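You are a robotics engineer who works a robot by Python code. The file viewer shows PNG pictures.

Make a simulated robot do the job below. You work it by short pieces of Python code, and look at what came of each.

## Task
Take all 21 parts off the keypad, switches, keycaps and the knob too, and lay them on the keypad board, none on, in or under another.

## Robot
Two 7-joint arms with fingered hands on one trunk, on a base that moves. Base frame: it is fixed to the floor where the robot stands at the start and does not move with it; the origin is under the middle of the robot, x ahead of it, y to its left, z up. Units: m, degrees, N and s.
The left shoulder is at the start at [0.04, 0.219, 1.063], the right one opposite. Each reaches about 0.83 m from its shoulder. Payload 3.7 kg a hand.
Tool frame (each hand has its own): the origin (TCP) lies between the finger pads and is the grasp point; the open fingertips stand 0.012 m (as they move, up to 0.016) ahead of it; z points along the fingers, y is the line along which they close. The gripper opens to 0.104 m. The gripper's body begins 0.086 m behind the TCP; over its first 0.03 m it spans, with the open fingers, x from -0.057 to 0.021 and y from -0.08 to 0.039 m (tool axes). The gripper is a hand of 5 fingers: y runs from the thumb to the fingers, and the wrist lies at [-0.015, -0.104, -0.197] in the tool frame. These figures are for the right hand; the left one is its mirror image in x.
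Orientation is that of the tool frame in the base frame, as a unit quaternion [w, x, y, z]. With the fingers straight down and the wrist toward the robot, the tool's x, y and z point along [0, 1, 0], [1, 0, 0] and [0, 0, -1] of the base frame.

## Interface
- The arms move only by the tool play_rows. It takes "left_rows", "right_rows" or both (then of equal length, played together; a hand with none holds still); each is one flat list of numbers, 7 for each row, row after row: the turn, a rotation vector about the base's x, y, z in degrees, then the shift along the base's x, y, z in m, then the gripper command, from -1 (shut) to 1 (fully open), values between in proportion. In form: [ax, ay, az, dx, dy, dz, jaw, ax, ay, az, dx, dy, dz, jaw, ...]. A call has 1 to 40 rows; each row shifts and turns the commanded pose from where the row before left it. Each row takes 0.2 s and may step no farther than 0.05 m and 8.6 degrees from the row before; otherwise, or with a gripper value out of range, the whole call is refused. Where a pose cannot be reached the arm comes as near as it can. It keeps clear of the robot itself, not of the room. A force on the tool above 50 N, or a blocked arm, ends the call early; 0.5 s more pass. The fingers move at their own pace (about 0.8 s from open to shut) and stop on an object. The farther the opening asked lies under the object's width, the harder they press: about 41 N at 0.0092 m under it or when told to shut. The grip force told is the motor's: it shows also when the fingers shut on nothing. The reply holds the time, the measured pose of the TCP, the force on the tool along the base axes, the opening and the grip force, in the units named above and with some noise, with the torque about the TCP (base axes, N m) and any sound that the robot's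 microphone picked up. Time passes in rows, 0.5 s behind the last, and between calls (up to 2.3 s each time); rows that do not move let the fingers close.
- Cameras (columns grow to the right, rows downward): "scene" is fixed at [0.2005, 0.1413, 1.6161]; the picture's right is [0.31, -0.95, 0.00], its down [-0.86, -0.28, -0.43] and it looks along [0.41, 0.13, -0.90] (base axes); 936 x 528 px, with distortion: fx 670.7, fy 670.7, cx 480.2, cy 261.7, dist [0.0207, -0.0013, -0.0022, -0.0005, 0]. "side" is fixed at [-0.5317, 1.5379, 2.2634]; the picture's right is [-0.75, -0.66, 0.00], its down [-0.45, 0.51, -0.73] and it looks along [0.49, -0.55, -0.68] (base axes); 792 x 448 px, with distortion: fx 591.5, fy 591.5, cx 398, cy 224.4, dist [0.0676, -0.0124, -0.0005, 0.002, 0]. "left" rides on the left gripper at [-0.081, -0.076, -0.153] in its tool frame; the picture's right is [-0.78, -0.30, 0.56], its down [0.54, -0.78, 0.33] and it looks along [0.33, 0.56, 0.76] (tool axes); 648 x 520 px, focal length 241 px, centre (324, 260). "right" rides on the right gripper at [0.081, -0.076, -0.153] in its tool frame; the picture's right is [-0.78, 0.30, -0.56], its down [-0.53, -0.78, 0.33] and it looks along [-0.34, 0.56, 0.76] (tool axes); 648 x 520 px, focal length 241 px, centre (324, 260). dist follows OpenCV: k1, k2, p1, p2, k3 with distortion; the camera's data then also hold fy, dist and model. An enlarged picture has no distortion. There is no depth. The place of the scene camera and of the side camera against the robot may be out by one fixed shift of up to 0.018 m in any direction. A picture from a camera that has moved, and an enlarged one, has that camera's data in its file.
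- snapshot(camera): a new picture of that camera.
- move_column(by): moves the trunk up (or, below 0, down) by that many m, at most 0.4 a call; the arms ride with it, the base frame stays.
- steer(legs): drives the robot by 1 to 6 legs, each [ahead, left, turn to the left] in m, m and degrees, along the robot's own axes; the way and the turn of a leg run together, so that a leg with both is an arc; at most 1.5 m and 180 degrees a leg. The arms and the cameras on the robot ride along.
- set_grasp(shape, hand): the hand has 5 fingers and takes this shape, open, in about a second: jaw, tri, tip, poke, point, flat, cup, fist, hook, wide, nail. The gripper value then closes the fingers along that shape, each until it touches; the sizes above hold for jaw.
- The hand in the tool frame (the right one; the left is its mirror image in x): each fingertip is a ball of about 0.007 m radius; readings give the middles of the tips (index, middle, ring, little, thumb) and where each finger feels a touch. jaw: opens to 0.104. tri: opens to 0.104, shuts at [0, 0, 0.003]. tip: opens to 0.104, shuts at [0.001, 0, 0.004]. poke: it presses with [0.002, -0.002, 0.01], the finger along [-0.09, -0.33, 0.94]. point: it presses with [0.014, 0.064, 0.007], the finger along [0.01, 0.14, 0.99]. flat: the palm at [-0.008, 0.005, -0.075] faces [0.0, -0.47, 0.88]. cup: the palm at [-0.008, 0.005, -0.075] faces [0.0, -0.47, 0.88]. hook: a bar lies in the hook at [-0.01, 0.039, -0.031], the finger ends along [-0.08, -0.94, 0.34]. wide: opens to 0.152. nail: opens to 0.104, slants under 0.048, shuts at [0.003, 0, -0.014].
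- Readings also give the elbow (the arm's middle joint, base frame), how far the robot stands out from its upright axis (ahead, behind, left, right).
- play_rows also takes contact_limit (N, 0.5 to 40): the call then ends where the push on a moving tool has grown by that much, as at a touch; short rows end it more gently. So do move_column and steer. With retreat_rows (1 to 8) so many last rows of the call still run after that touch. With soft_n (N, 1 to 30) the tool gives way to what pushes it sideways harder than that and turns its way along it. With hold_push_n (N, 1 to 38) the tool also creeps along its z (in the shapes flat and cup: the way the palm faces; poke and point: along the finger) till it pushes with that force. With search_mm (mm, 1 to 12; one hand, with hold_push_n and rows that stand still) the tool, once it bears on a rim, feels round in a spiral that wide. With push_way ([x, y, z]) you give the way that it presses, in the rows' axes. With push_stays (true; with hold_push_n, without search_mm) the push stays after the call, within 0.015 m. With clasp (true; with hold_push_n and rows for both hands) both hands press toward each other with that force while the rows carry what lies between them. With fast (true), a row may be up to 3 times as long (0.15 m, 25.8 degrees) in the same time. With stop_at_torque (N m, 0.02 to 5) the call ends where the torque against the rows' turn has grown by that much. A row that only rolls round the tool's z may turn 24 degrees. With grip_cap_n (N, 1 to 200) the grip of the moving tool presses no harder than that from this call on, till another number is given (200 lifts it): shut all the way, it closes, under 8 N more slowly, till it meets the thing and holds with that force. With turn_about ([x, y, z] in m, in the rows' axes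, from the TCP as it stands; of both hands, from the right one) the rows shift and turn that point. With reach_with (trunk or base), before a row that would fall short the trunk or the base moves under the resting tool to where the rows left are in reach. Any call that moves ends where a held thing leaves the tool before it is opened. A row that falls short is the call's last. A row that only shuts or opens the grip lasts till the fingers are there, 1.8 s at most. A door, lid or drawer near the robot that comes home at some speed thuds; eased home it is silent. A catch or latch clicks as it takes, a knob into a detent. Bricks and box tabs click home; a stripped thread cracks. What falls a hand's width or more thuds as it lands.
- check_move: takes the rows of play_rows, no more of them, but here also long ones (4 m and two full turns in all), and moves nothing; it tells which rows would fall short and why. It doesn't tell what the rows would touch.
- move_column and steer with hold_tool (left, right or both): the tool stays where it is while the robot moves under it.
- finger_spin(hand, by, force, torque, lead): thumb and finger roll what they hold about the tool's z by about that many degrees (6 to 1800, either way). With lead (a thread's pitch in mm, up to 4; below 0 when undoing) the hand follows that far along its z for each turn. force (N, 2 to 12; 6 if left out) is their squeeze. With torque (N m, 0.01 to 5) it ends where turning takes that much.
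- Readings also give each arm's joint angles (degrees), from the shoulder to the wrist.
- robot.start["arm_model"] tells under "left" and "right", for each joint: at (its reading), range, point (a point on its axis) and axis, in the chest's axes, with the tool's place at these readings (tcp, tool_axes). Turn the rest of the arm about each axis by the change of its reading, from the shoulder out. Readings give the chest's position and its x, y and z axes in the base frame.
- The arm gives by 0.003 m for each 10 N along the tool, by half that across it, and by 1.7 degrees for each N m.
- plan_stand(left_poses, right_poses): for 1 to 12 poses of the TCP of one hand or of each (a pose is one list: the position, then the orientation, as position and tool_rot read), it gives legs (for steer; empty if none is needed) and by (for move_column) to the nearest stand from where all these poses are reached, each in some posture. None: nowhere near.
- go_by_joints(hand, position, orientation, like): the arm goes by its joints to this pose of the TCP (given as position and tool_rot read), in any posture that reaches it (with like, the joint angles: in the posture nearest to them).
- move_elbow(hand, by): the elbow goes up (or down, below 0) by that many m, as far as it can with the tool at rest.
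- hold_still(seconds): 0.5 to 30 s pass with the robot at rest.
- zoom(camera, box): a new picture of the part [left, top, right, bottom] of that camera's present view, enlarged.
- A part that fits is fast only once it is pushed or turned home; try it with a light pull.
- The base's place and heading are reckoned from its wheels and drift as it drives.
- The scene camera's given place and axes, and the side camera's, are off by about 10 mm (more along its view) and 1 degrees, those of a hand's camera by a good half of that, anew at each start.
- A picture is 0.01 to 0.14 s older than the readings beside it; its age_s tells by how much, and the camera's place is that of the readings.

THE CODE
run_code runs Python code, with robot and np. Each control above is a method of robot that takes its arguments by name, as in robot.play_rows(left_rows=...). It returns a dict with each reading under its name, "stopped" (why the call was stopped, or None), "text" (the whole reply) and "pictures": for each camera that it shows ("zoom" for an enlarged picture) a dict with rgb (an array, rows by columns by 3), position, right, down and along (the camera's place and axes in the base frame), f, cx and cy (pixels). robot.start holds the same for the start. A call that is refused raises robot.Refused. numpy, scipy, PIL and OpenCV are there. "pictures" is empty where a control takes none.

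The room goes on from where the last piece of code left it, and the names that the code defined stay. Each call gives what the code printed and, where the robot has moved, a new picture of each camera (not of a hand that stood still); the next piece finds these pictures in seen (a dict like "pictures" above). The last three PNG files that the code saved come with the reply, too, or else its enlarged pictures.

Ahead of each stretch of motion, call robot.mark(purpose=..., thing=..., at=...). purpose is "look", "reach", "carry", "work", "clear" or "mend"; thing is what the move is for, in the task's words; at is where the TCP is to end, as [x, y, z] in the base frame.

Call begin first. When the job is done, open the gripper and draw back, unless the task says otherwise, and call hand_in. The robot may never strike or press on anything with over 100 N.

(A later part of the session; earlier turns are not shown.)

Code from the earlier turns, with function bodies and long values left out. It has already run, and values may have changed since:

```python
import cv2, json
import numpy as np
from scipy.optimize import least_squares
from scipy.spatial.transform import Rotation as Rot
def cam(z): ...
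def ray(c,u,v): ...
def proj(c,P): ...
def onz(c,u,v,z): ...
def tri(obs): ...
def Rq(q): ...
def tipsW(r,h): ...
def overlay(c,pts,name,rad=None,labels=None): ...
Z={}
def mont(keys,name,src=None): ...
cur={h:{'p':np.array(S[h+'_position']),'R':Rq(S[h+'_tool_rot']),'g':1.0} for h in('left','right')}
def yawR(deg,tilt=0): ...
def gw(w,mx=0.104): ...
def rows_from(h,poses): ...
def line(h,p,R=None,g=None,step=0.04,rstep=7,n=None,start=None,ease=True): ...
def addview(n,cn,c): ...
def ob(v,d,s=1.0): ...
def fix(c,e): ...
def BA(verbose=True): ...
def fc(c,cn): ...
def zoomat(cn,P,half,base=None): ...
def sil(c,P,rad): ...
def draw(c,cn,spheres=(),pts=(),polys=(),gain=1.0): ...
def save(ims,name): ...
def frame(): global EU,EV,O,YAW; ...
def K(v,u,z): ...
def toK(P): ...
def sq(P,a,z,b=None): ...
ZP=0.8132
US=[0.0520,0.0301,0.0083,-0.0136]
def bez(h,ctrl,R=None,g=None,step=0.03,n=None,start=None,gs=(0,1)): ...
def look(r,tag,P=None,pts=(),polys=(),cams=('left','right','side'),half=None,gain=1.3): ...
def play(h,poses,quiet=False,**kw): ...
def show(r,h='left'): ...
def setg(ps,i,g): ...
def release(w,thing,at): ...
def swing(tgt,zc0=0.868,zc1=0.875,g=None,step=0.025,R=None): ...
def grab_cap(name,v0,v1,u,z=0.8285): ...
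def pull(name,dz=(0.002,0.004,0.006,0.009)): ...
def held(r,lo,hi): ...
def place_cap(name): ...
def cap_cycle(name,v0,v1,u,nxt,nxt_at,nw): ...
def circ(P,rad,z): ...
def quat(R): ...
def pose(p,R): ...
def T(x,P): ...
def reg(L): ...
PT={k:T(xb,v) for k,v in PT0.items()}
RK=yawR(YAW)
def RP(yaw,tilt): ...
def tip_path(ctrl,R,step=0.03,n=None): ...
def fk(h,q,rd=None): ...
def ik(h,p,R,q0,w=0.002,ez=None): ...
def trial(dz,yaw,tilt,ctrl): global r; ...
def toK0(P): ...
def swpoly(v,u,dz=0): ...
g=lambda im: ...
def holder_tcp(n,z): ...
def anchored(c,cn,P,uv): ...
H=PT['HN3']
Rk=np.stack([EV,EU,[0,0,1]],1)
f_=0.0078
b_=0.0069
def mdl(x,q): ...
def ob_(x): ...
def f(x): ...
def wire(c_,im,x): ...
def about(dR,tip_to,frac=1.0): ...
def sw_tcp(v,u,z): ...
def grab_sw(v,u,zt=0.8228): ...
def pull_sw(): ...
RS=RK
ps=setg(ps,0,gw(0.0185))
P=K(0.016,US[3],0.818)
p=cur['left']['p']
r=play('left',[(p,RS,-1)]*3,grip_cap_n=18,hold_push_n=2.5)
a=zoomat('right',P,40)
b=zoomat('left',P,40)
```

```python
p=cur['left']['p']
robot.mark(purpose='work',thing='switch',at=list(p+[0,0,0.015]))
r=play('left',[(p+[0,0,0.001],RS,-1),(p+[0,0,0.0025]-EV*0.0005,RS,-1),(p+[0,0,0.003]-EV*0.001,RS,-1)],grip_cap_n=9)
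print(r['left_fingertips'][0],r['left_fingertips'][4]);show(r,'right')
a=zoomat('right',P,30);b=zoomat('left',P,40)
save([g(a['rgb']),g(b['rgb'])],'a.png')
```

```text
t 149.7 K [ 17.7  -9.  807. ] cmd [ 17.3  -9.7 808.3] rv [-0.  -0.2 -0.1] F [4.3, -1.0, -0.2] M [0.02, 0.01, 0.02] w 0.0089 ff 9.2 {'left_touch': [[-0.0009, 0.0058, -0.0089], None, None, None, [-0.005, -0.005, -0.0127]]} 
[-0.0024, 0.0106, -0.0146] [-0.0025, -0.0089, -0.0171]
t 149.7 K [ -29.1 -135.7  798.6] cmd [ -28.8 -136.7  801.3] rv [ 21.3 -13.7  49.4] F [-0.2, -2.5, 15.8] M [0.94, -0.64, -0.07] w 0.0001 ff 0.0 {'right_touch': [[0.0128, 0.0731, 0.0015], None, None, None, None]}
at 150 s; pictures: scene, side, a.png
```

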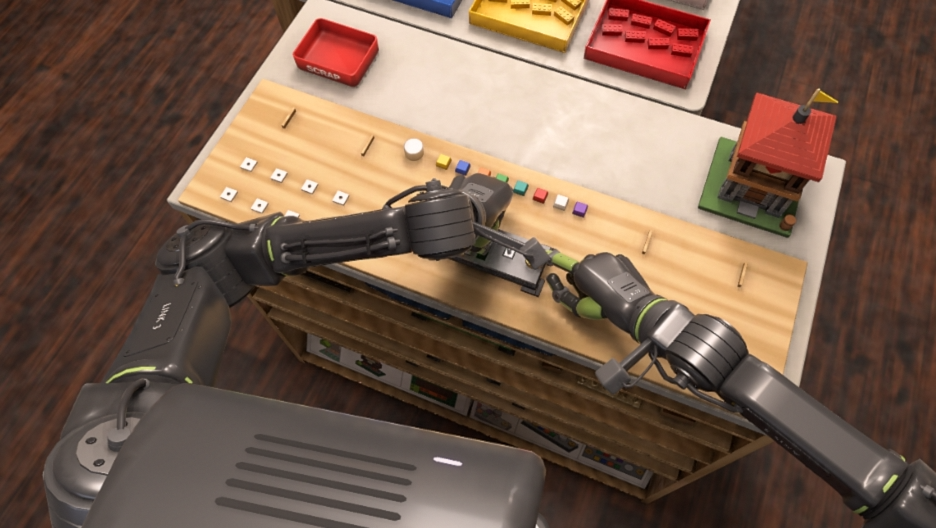

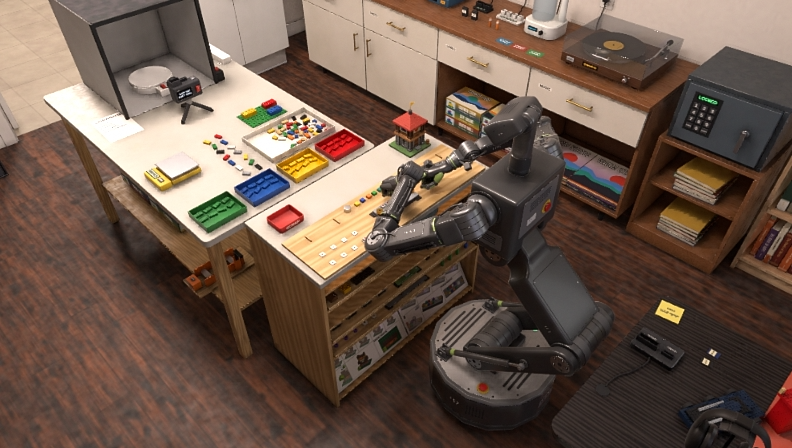

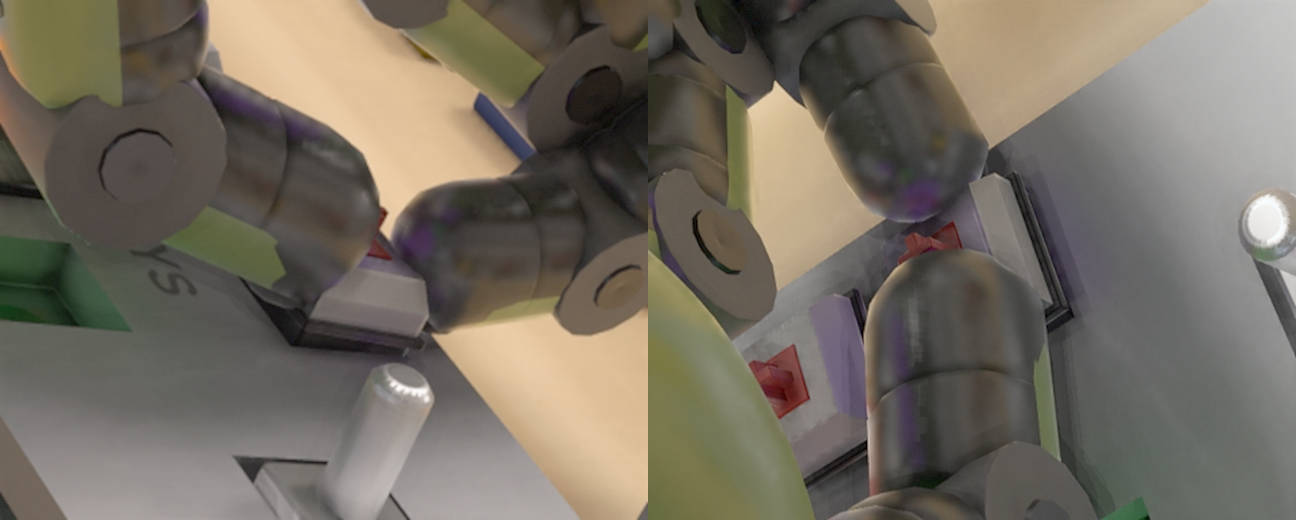

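```python
p=cur['left']['p']+EV*0.0012
r=play('left',[(p+[0,0,d],RS,-1) for d in(0.001,0.003,0.006,0.010,0.014)],contact_limit=8)
print(r['left_fingertips'][0],r['left_fingertips'][4]);show(r,'right')
P=np.array(r['left_position'])+[0,0,0.006]
a=zoomat('right',P,30);b=zoomat('left',P,40)
save([g(a['rgb']),g(b['rgb'])],'a.png')
```

```text
t 151.9 K [ 17.1 -11.3 821.5] cmd [ 18.5  -9.7 822.3] rv [ 0.   0.  -0.1] F [0.0, -0.8, 0.2] M [0.01, -0.01, 0.0] w 0.0074 ff 9.1 {'left_touch': [[-0.0005, 0.0053, -0.0095], None, None, None, [-0.0031, -0.0048, -0.0117]]} 
[-0.0025, 0.0111, -0.0138] [-0.0025, -0.0089, -0.0171]
t 151.9 K [ -27.7 -133.4  802.3] cmd [ -28.8 -136.7  801.3] rv [ 21.2 -13.8  49.4] F [3.5, 1.2, 14.1] M [0.8, -0.57, -0.12] w 0.0001 ff 0.0 {'right_touch': [[0.01, 0.0703, 0.004], None, None, None, None]}
at 152 s; pictures: scene, right, left, side, a.png
```

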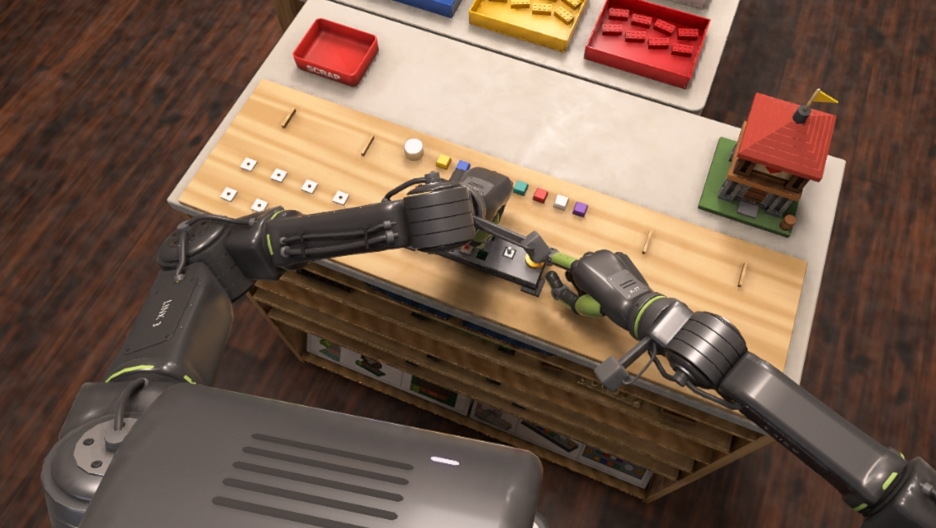

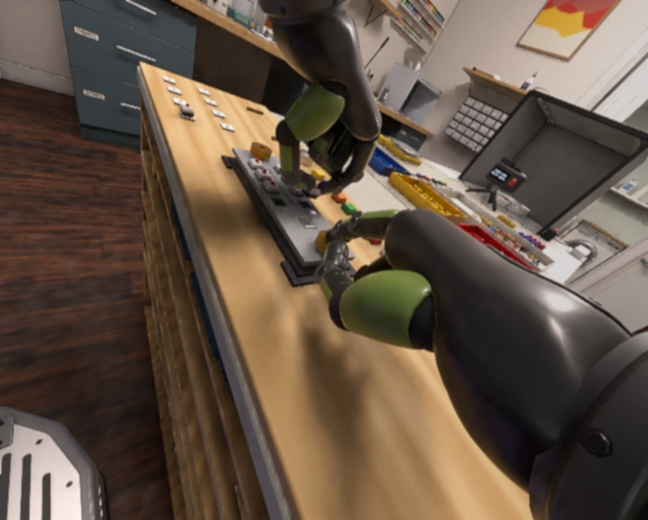

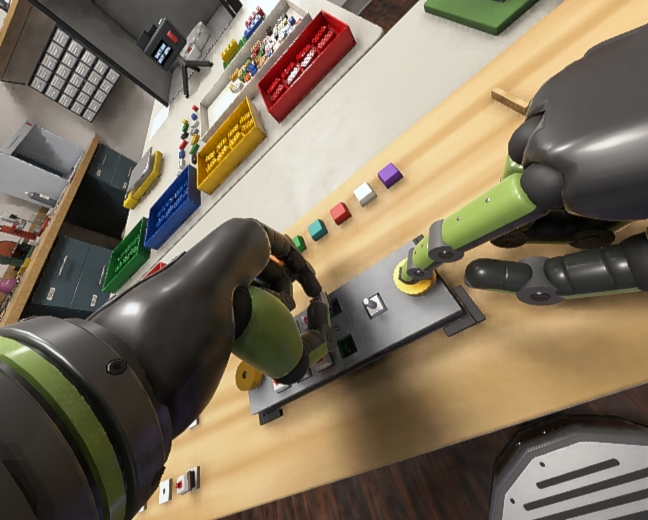

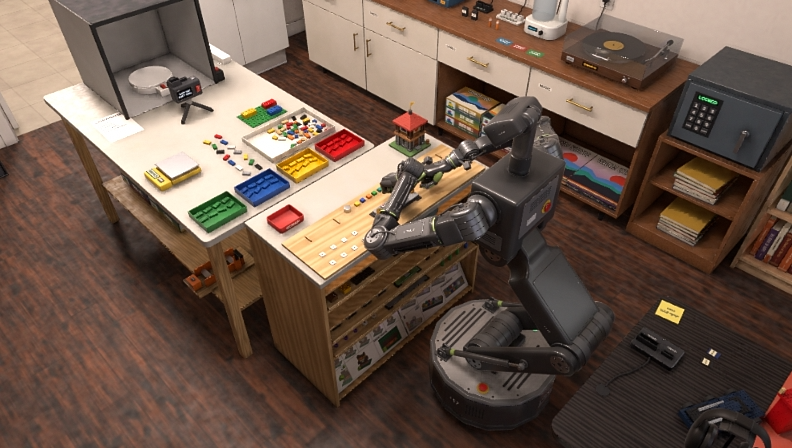

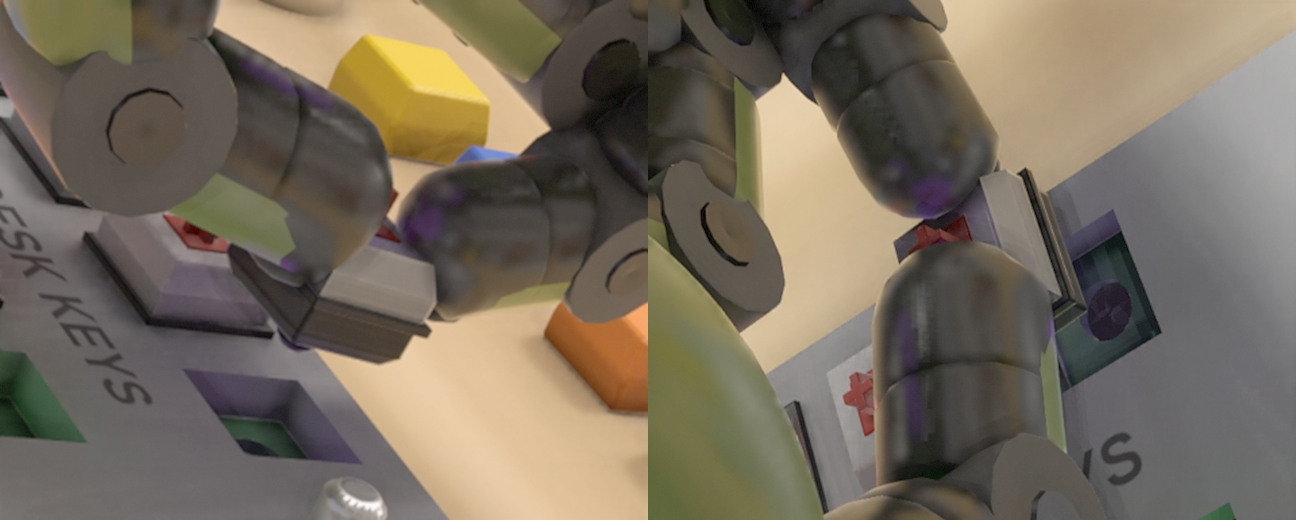

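```python
DB=0.0046;PL=0.0033
def fit_sw(obs,origin,x0,prior=None):
    def M(x,q): return origin+Rk@(x[:3]+Rot.from_rotvec(x[3:6]).apply(q))
    def f(x):
        o=[(proj(c_,M(x,np.array(q)))-uv)/s for c_,q,uv,s in obs]
        o.append(x[3:6]/np.radians(prior or 25))
        return np.concatenate(o)
    s=least_squares(f,np.array(x0,float),x_scale=0.001,loss='soft_l1')
    tip=M(s.x,np.array([0,0,-DB-PL]))
    print('centre',s.x[:3]*1000,'rot',np.degrees(s.x[3:6]),'post',(toK(tip)-toK(origin))*1000,'res',np.round(s.fun[:-3],1))
    return s.x,tip,M
def wire2(c_,im,x,M,extra=()):
    im=g(im).copy()
    for a_,z_ in[(f_,0),(b_,-DB)]:
        pl=np.array([M(x,np.array([i*a_,j*a_,z_])) for i,j in[(-1,-1),(-1,1),(1,1),(1,-1)]])
        cv2.polylines(im,[np.round(proj(c_,pl)*16).astype(np.int32)],True,(0,255,255),1,cv2.LINE_AA,4)
    cv2.circle(im,tuple(int(t) for t in np.round(proj(c_,M(x,np.array([0,0,-DB-PL])))*16)),40,(255,255,0),-1,cv2.LINE_AA,4)
    for pl in extra: cv2.polylines(im,[np.round(proj(c_,pl)*16).astype(np.int32)],True,(255,0,0),1,cv2.LINE_AA,4)
    return im
Hh=K(0.016,US[3],ZP)
cr=anchored(a,'right',Hh-EV*0.007-EU*0.007,(247,457));cl=anchored(b,'left',Hh-EV*0.007-EU*0.007,(513,335))
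print('bias of left view',toK(onz(fc(b,'left'),513,335,ZP))*1000-toK(Hh-EV*0.007-EU*0.007)*1000)
obs=[(cr,(-f_,-f_,0),(315,299),3),(cr,(f_,-f_,0),(428,335),3),(cr,(-b_,-b_,-DB),(297,340),3),(cr,(b_,-b_,-DB),(397,362),3),(cr,(-f_,f_,0),(230,253),3),
(cl,(f_,-f_,0.0008),(378,169),2),(cl,(-f_,-f_,0.0008),(435,309),2)]
x,tip,M=fit_sw(obs,Hh,[0,0,0.015,0,0,0])
save([wire2(cr,a['rgb'],x,M,[sq(Hh,0.014,ZP)]),wire2(cl,b['rgb'],x,M,[sq(Hh,0.014,ZP)])],'a.png')
print('post from tcp',(toK(tip)-toK(np.array(r['left_position'])))*1000)
```

```text
bias of left view [-1.4467  0.4903  0.    ]
centre [-2.8375 -1.964  16.5091] rot [-16.1609   5.5699   4.7156] post [-3.5023 -4.1883  8.9578] res [-0.6  0.4  1.  -3.3  0.8  2.2  2.2  1.5 -5.9 -1.9  1.   1.3 -1.3 -0.3]
post from tcp [-4.6022 -6.4901  0.6578]
at 152 s; pictures: a.png
```

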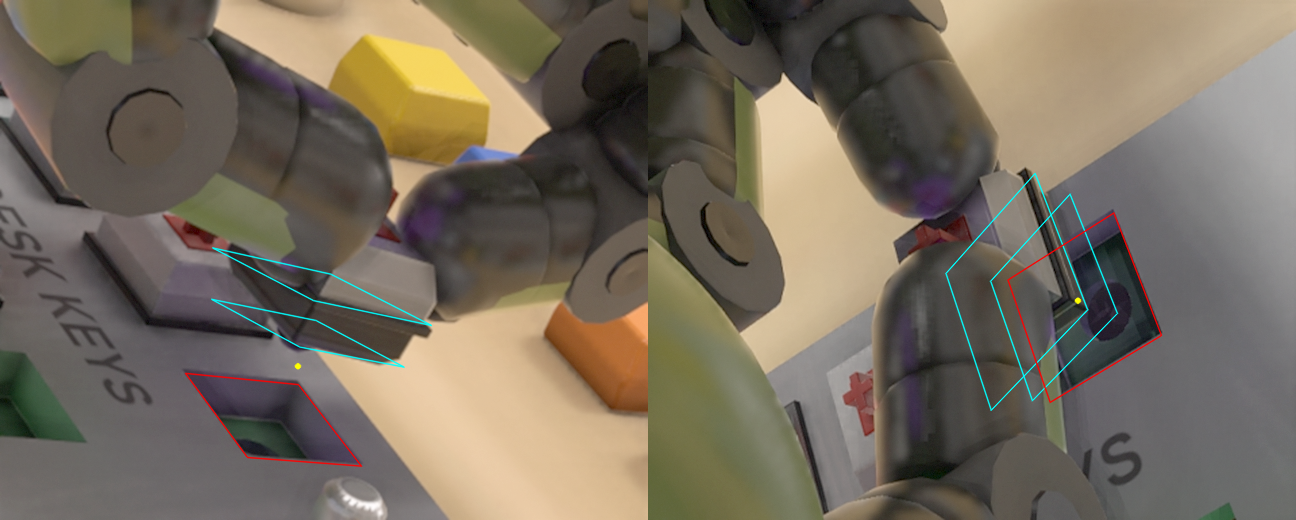

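```python
a2,b2,r2=a,b,r
cs=fc(Z['sc_sw'],'scene')
q=[onz(cs,*uv,ZP+0.0006) for uv in[(449.5,371),(514,392),(539.5,335)]]
print('flange',np.linalg.norm(q[0]-q[1]),np.linalg.norm(q[1]-q[2]))
P=PT['HN3']+[0,0,0.005]
a=zoomat('right',P,20);b=zoomat('left',P,24);c=zoomat('side',P,14)
save([g(a['rgb']),g(b['rgb'])],'a.png');save([g(c['rgb'])],'b.png')
```

```text
flange 0.015315811251013766 0.015390519233361624
at 152 s; pictures: a.png, b.png
```

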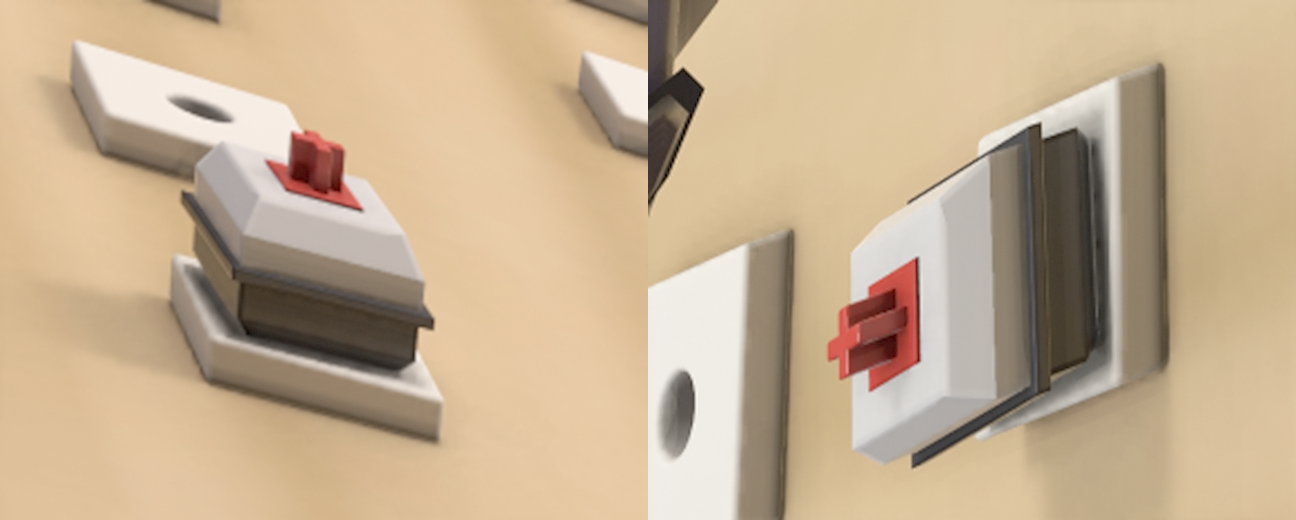

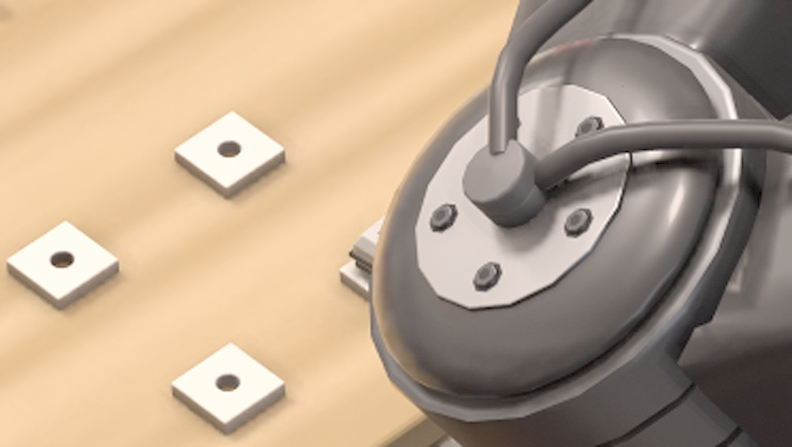

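```python
b_=0.0067;DB=0.0042;PL=0.0035
HB=np.array([-0.0025,0.0])   # where the left arm finds the holders, against the map
def hpos(n,z): return np.array([PT[n][0],PT[n][1],z])+EV*HB[0]+EU*HB[1]
R2=Rot.from_rotvec(EU*np.radians(-9))*RK
p=cur['left']['p'];tg=hpos('HN2',0.805)+EV*0.003+EU*0.003
robot.mark(purpose='carry',thing='switch',at=list(tg-[0,0,0.01]))
ps=bez('left',[[p[0],p[1],0.868],[tg[0],tg[1],0.872],tg],R=R2,step=0.028)
print(robot.check_move(left_rows=rows_from('left',ps))['text'].split('\n')[0])
r=play('left',ps);print(r['left_elbow']);show(r,'right')
def hover_look(n):
    global a,b,c,H
    H=PT[n];P=H+[0,0,0.008]
    a=zoomat('right',P,16);b=zoomat('left',P,28);c=zoomat('side',P,12)
    save([g(a['rgb']),g(b['rgb'])],'a.png');save([g(c['rgb'])],'b.png')
hover_look('HN2')
```

```text
every row is in reach
t 155.4 K [-55.3 262.8 804.3] cmd [-54.6 262.4 805. ] rv [-0.7 -9.  -0.2] F [0.2, 0.6, 1.2] M [0.02, -0.01, -0.04] w 0.0073 ff 8.8 {'left_touch': [[-0.0008, 0.0064, -0.0089], None, None, None, [-0.0032, -0.0046, -0.0111]]} 
[0.1973, 0.7549, 1.0541]
t 155.4 K [ -27.2 -132.8  803.3] cmd [ -28.8 -136.7  801.3] rv [ 21.  -13.5  49.3] F [3.8, 0.9, 14.6] M [0.76, -0.48, -0.18] w 0.096 ff 0.1 {'right_touch': [[0.01, 0.0691, 0.0044], None, None, None, None]}
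at 155 s; pictures: scene, right, left, side, a.png, b.png
```

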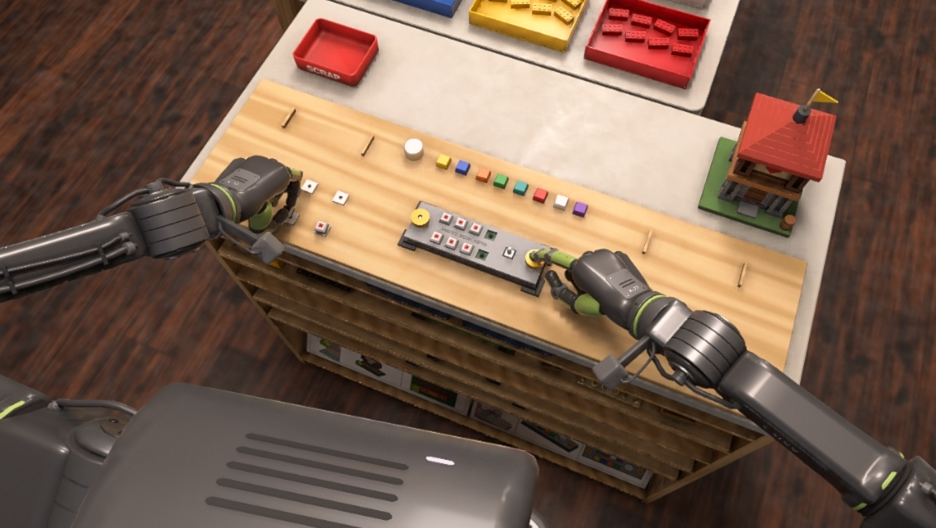

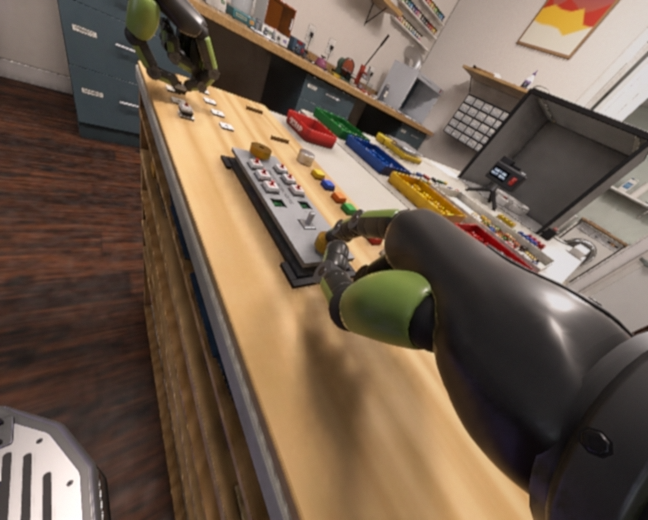

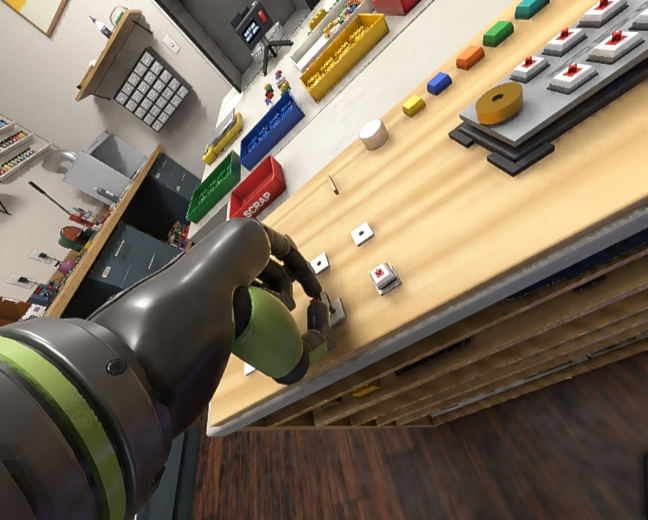

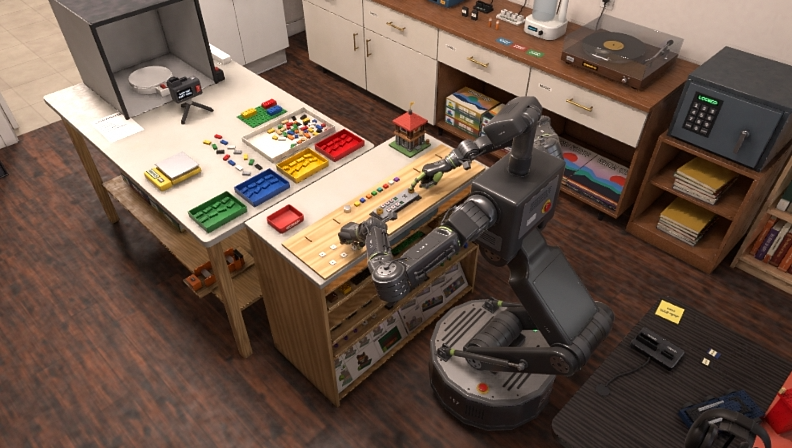

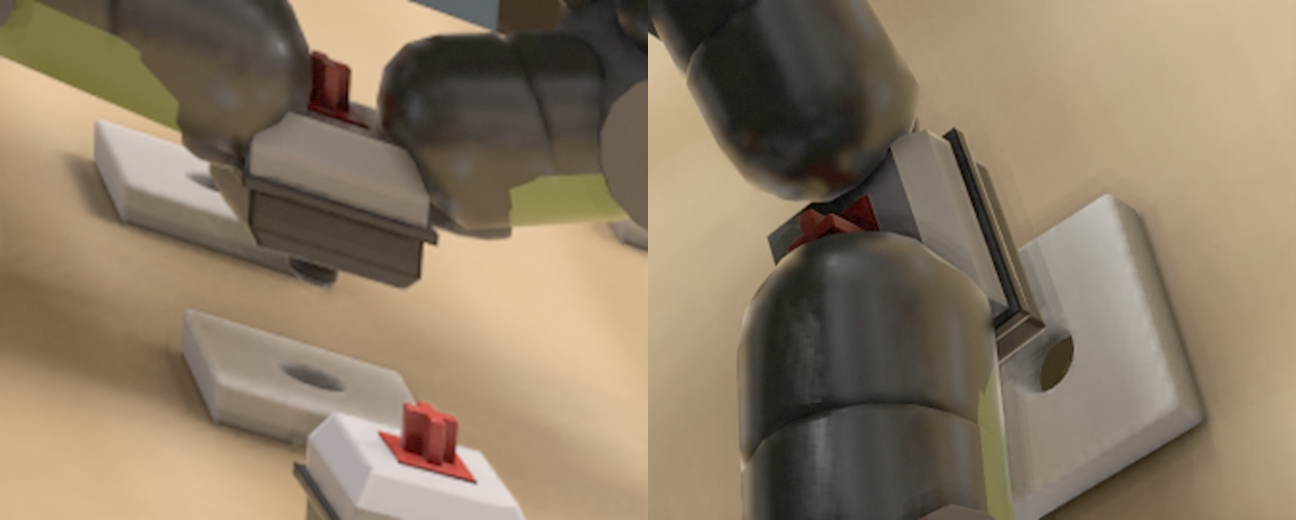

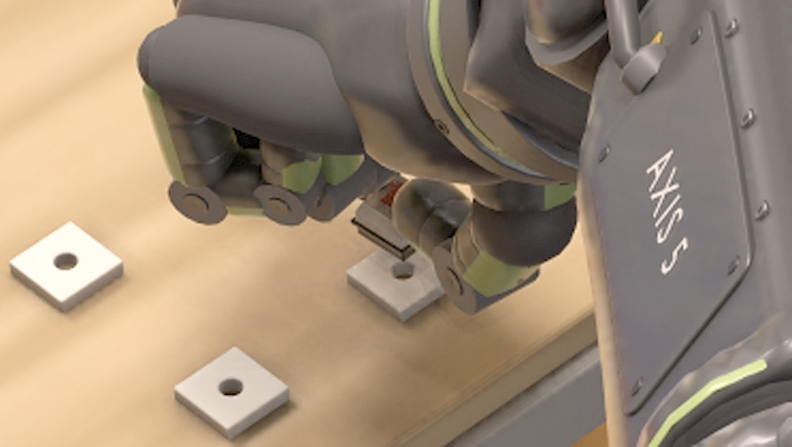

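```python
cr=anchored(a,'right',H,(312,377));cl=anchored(b,'left',H,(397,360));cd=anchored(c,'side',H,(402.5,269.5))
print('holder seen by left',(toK(onz(fc(b,'left'),397,360,0.797))-toK(H))*1000)
obs=[(cr,(-f_,-f_,0),(244,186),2),(cr,(f_,-f_,0),(436,244),2),(cr,(-b_,-b_,-DB),(258,245),2),(cr,(b_,-b_,-DB),(416,288),3),(cr,(0,0,-DB-PL),(314,276),2),
(cl,(f_,-f_,0.0008),(306,128),2),(cl,(-f_,-f_,0.0008),(380,312),2),(cl,(-b_,-b_,-DB),(397,324),3),
(cd,(f_,f_,0.0005),(351,220),1.5),(cd,(-f_,f_,0.0005),(399,252),1.5)]
x,tip,M=fit_sw(obs,H,[0,0,0.015,0,0,0])
ex=[sq(H,0.018,0.797),np.array([H,H+[0,0,0.01]])]
save([wire2(cr,a['rgb'],x,M,ex),wire2(cl,b['rgb'],x,M,ex)],'a.png')
im=wire2(cd,c['rgb'],x,M,ex)[170:340,300:500];save([cv2.resize(im,None,fx=3,fy=3,interpolation=cv2.INTER_CUBIC)],'b.png')
```

```text
holder seen by left [-3.9789  1.1015  0.0526]
centre [-0.4817 -0.2525 16.2388] rot [-0.2066 -0.9778  5.1105] post [-0.3492 -0.2743  8.54  ] res [ 0.3  1.7  1.3 -0.1 -2.2 -2.1  1.  -0.7  0.1  0.4  0.   0.2 -0.7 -0.2  2.7  2.5 -0.7 -0.5  2.1  0.1]
at 155 s; pictures: a.png, b.png
```

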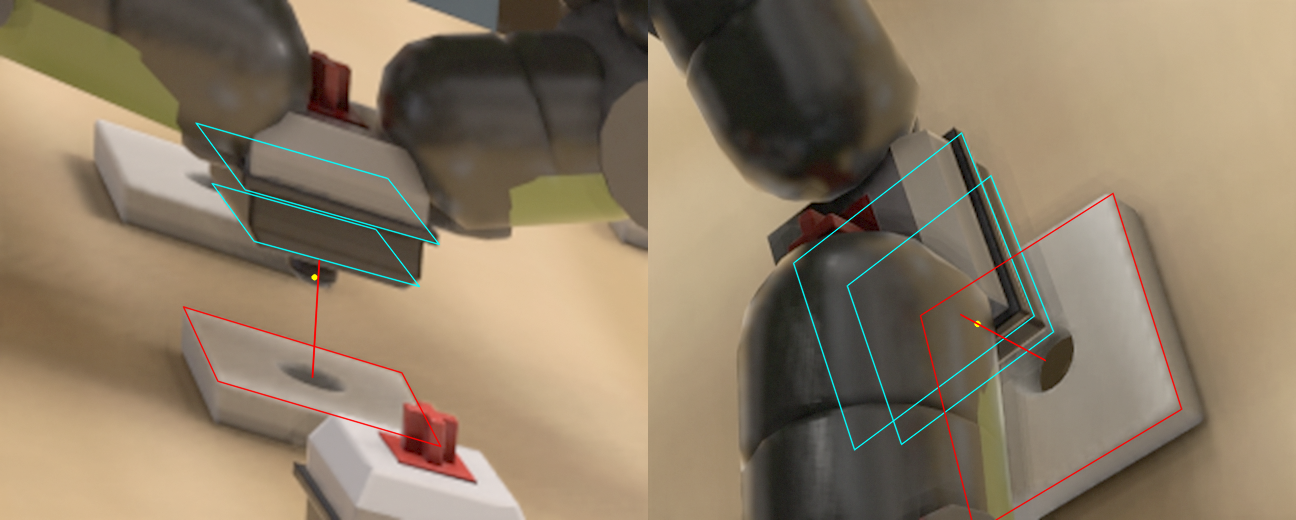

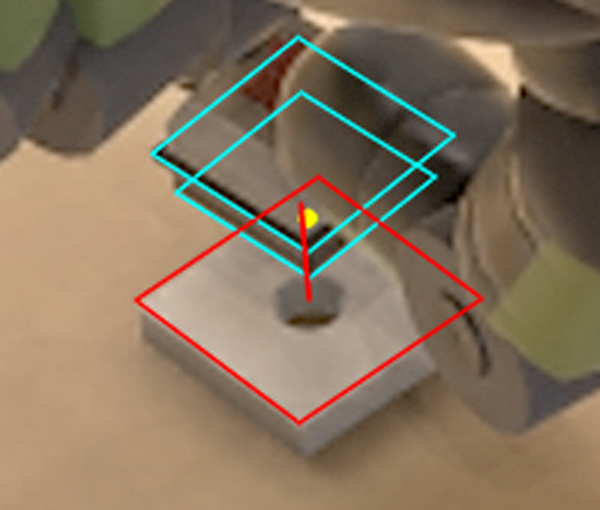

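```python
p=cur['left']['p']+EV*0.0002+EU*0.0003;Rn=cur['left']['R']
print('expect seat at',r['left_position'][2]-0.012)
r=play('left',[(p-[0,0,d],Rn,-1) for d in(0.004,0.008,0.011,0.0135,0.015)],contact_limit=2)
hover_look('HN2')
```

```text
expect seat at 0.7923
t 156.9 K [-53.4 262.3 794.1] cmd [-54.4 262.7 794.1] rv [-0.7 -9.  -0.2] F [0.0, 0.7, 0.4] M [0.02, 0.0, -0.02] w 0.0073 ff 8.9 {'left_touch': [[-0.0005, 0.0064, -0.0091], None, None, None, [-0.0024, -0.0053, -0.0126]]} STOP stopped in row 5 (left hand): the force on the tool changed by as much as was asked; the commanded pose now lies on the row's line, as far along as the tool got
at 157 s; pictures: scene, left, side, a.png, b.png
```

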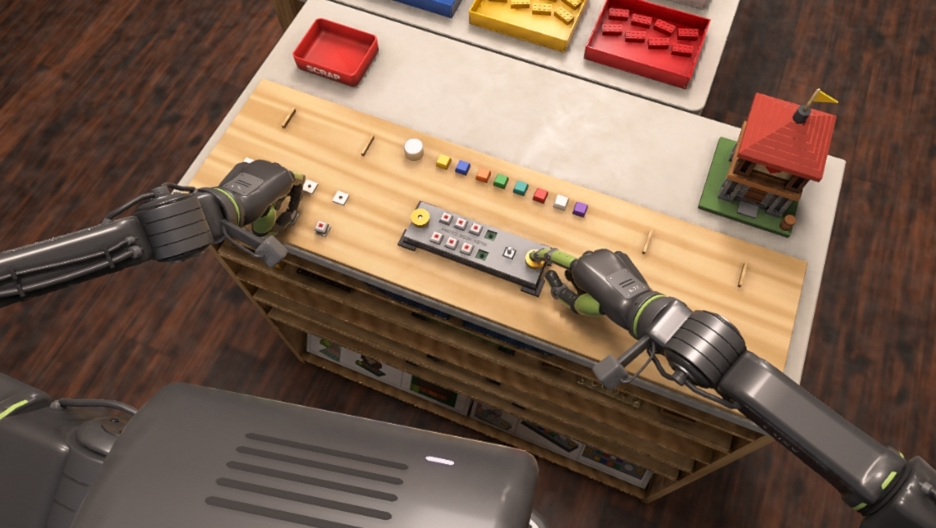

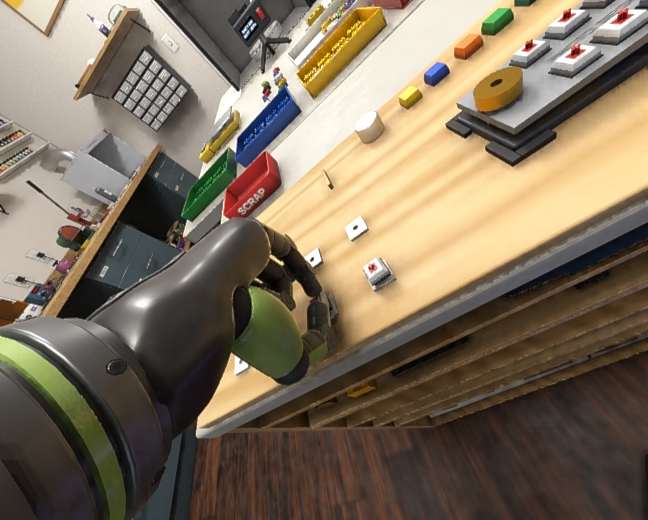

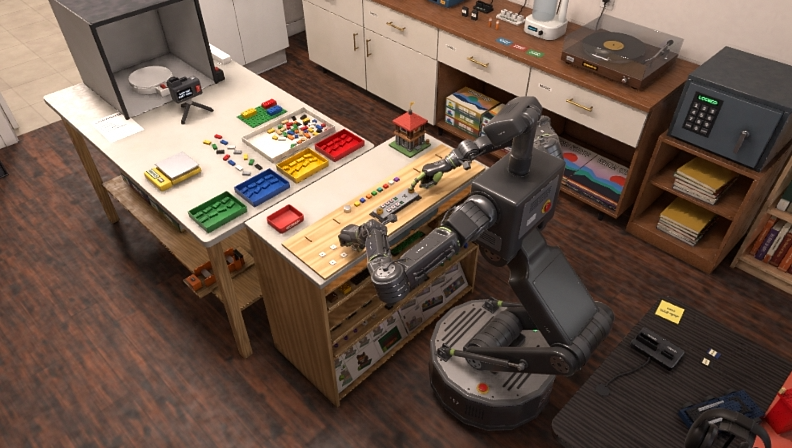

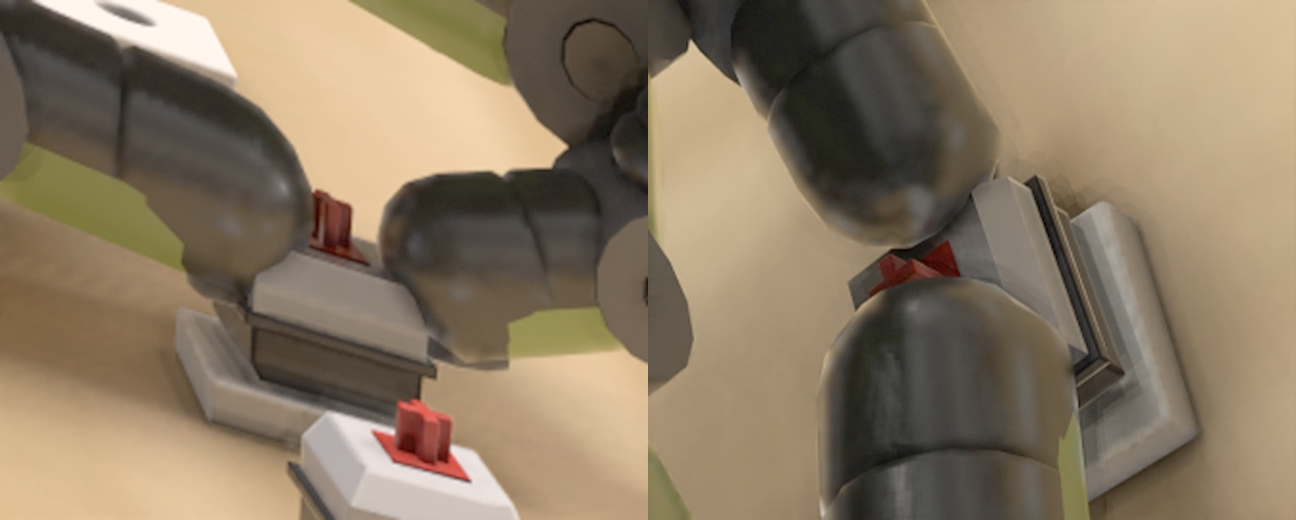

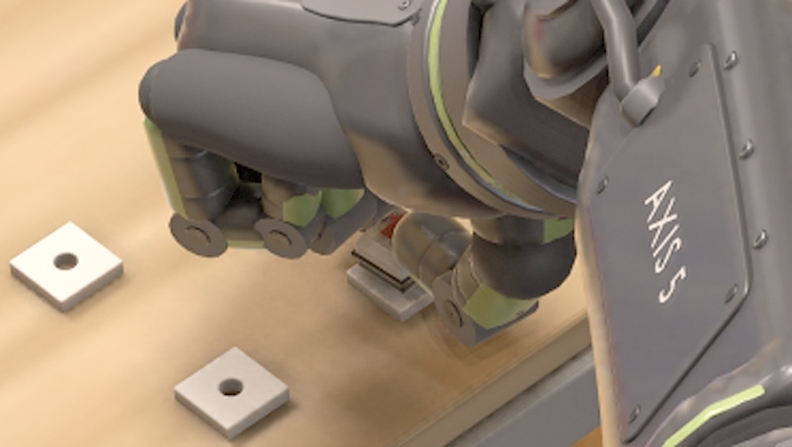

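```python
r=release(0.020,'switch',None);show(r)
p=cur['left']['p']
robot.mark(purpose='reach',thing='switch',at=list(K(-0.0164,US[2],0.8245)))
r=play('left',bez('left',[p+[0,0,0.045],K(-0.04,0.20,0.868)],R=RK,step=0.025))
r=robot.set_grasp(shape='tip',hand='left');cur['left']['g']=1.0
RS=RK;DV,DU=-0.0012,0.0
tg=sw_tcp(-0.016,US[2],0.838)
ps=bez('left',[K(-0.02,0.08,0.885),[tg[0],tg[1],0.875],tg],step=0.025);ps=setg(ps,0,gw(0.019))
r=play('left',ps);show(r,'right')
look(r,'23',cams=('left','right'),polys=swpoly(-0.016,US[2]))
c=zoomat('right',PT['HN2'],20);save([g(c['rgb'])],'b.png')
```

```text
t 158.2 K [-55.8 262.5 795.4] cmd [-54.4 262.7 794.1] rv [-0.6 -9.  -0.2] F [-0.1, 0.0, 0.0] M [0.0, 0.01, 0.0] w 0.0209 ff 0.1 {} 
t 160.3 K [-39.8 200.6 867.9] cmd [-40. 200. 868.] rv [ 0.2  0.2 -0.1] F [-0.5, 0.4, -0.4] M [-0.01, -0.01, -0.01] w 0.0203 ff 0.0 {} 
t 164.4 K [-16.4   7.7 838.5] cmd [-17.2   8.3 838. ] rv [ 0.3  0.2 -0.1] F [-0.1, 0.3, -0.4] M [-0.01, 0.02, -0.04] w 0.0193 ff 0.0 {} 
t 164.4 K [ -27.6 -133.3  803.6] cmd [ -28.8 -136.7  801.3] rv [ 21.  -13.6  49.4] F [3.4, 1.4, 14.9] M [0.77, -0.52, -0.14] w 0.0 ff 0.0 {'right_touch': [[0.0119, 0.07, 0.0042], None, None, None, None]}
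at 164 s; pictures: scene, right, left, side, a.png, b.png
```

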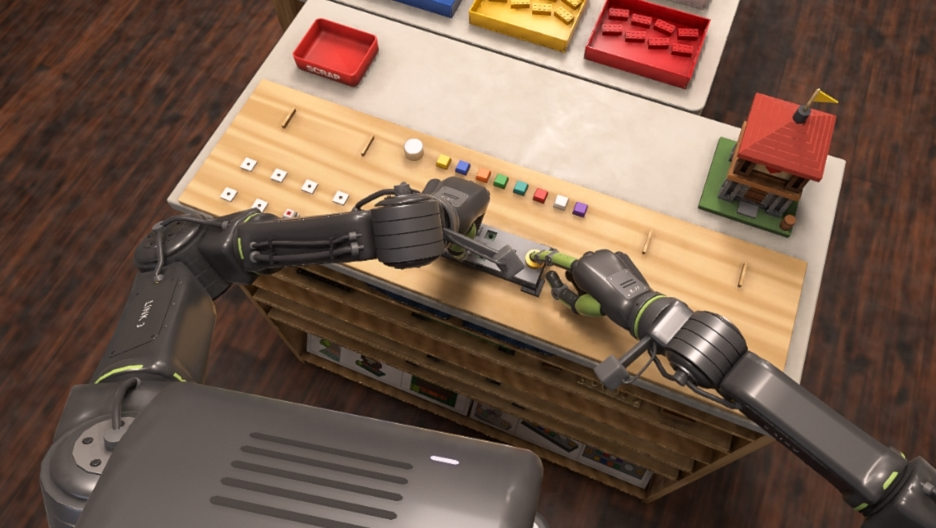

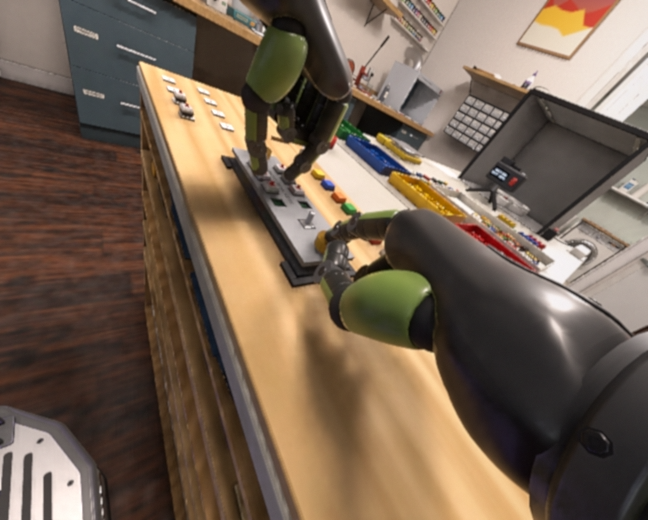

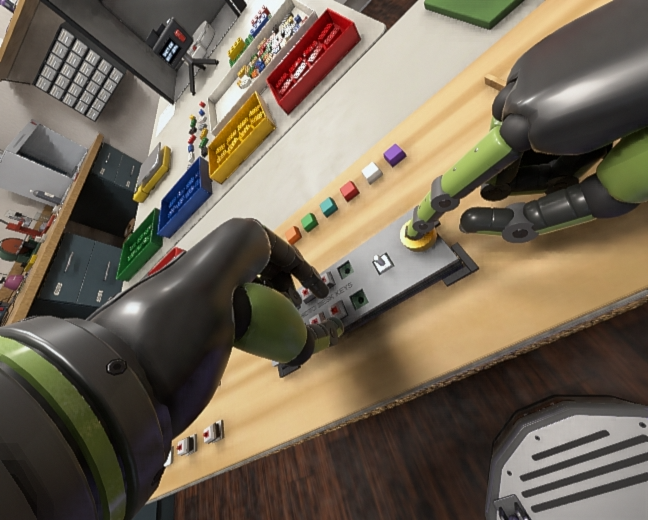

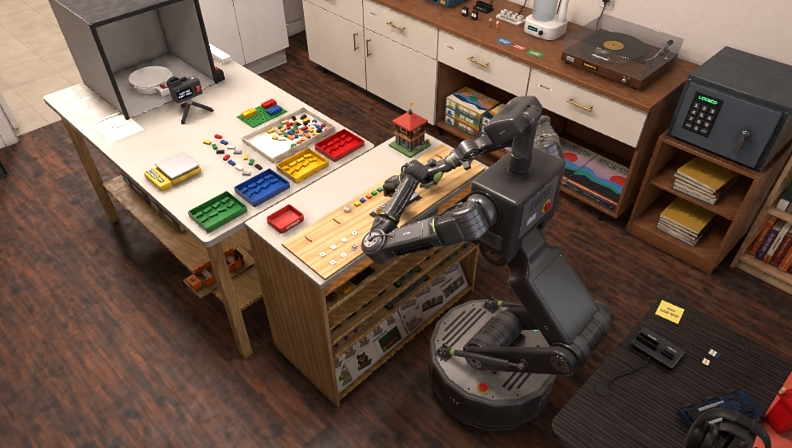

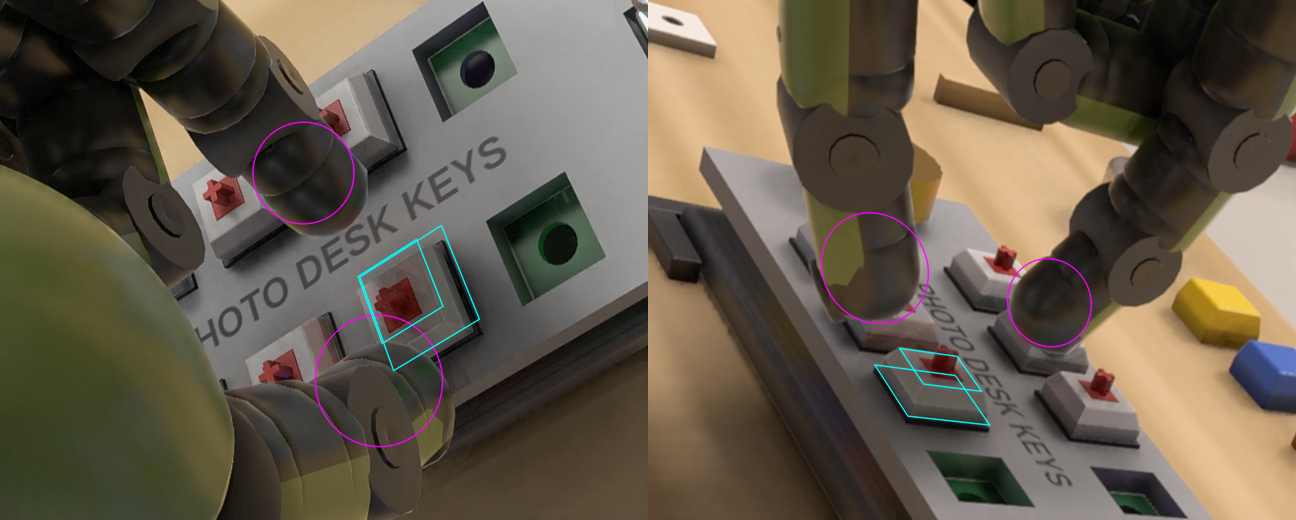

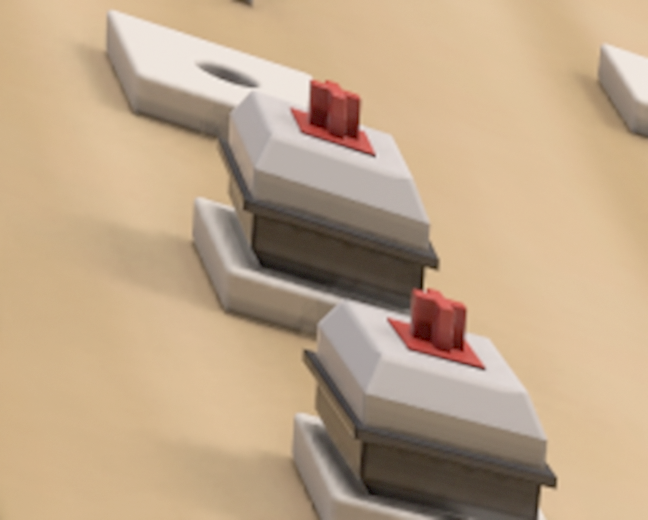

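```python
def grab_sw(v,u,zt=0.8222):
    r=play('left',line('left',sw_tcp(v,u,zt),n=4),contact_limit=4)
    p=cur['left']['p'].copy()
    if r['stopped']: p[2]=max(zt,p[2]-0.001)
    assert r['left_position'][2]<0.8262
    r=play('left',[(p,RS,gw(0.014)),(p,RS,-1),(p,RS,-1),(p,RS,-1)],grip_cap_n=22)
    if r['stopped']:
        r=play('left',[(p,RS,-1),(p,RS,-1),(p,RS,-1)],grip_cap_n=22)
    return r
r=grab_sw(-0.016,US[2]);show(r,'right')
P=K(-0.016,US[2],0.818)
a=zoomat('right',P,24);b=zoomat('left',P,32)
save([g(a['rgb']),g(b['rgb'])],'a.png')
```

```text
t 166.0 K [-16.8   8.  824.9] cmd [-17.2   8.3 824.9] rv [ 0.3  0.2 -0.1] F [-0.9, 0.3, 0.6] M [0.02, -0.03, -0.01] w 0.0193 ff 0.0 {'left_touch': [[-0.0029, 0.0177, 0.0116], None, None, None, None]} STOP stopped in row 4 (left hand): the force on the tool changed by as much as was asked; the commanded pose now lies on the row's line, as far along as the tool got
t 167.7 K [-17.6   7.2 825.2] cmd [-17.2   8.3 823.9] rv [ 0.2 -0.2 -0.1] F [2.4, -0.3, 2.4] M [-0.01, -0.02, 0.02] w 0.0102 ff 4.9 {'left_touch': [[-0.0018, 0.0097, 0.0089], None, None, None, [-0.001, -0.0025, 0.0069]]} 
t 167.7 K [ -29.9 -137.9  802.4] cmd [ -28.8 -136.7  801.3] rv [ 21.3 -13.5  49.3] F [-5.6, -9.4, 13.9] M [1.0, -0.57, -0.06] w 0.0 ff 0.0 {'right_touch': [[0.0171, 0.0674, 0.004], None, None, None, None]}
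at 168 s; pictures: scene, right, left, side, a.png
```

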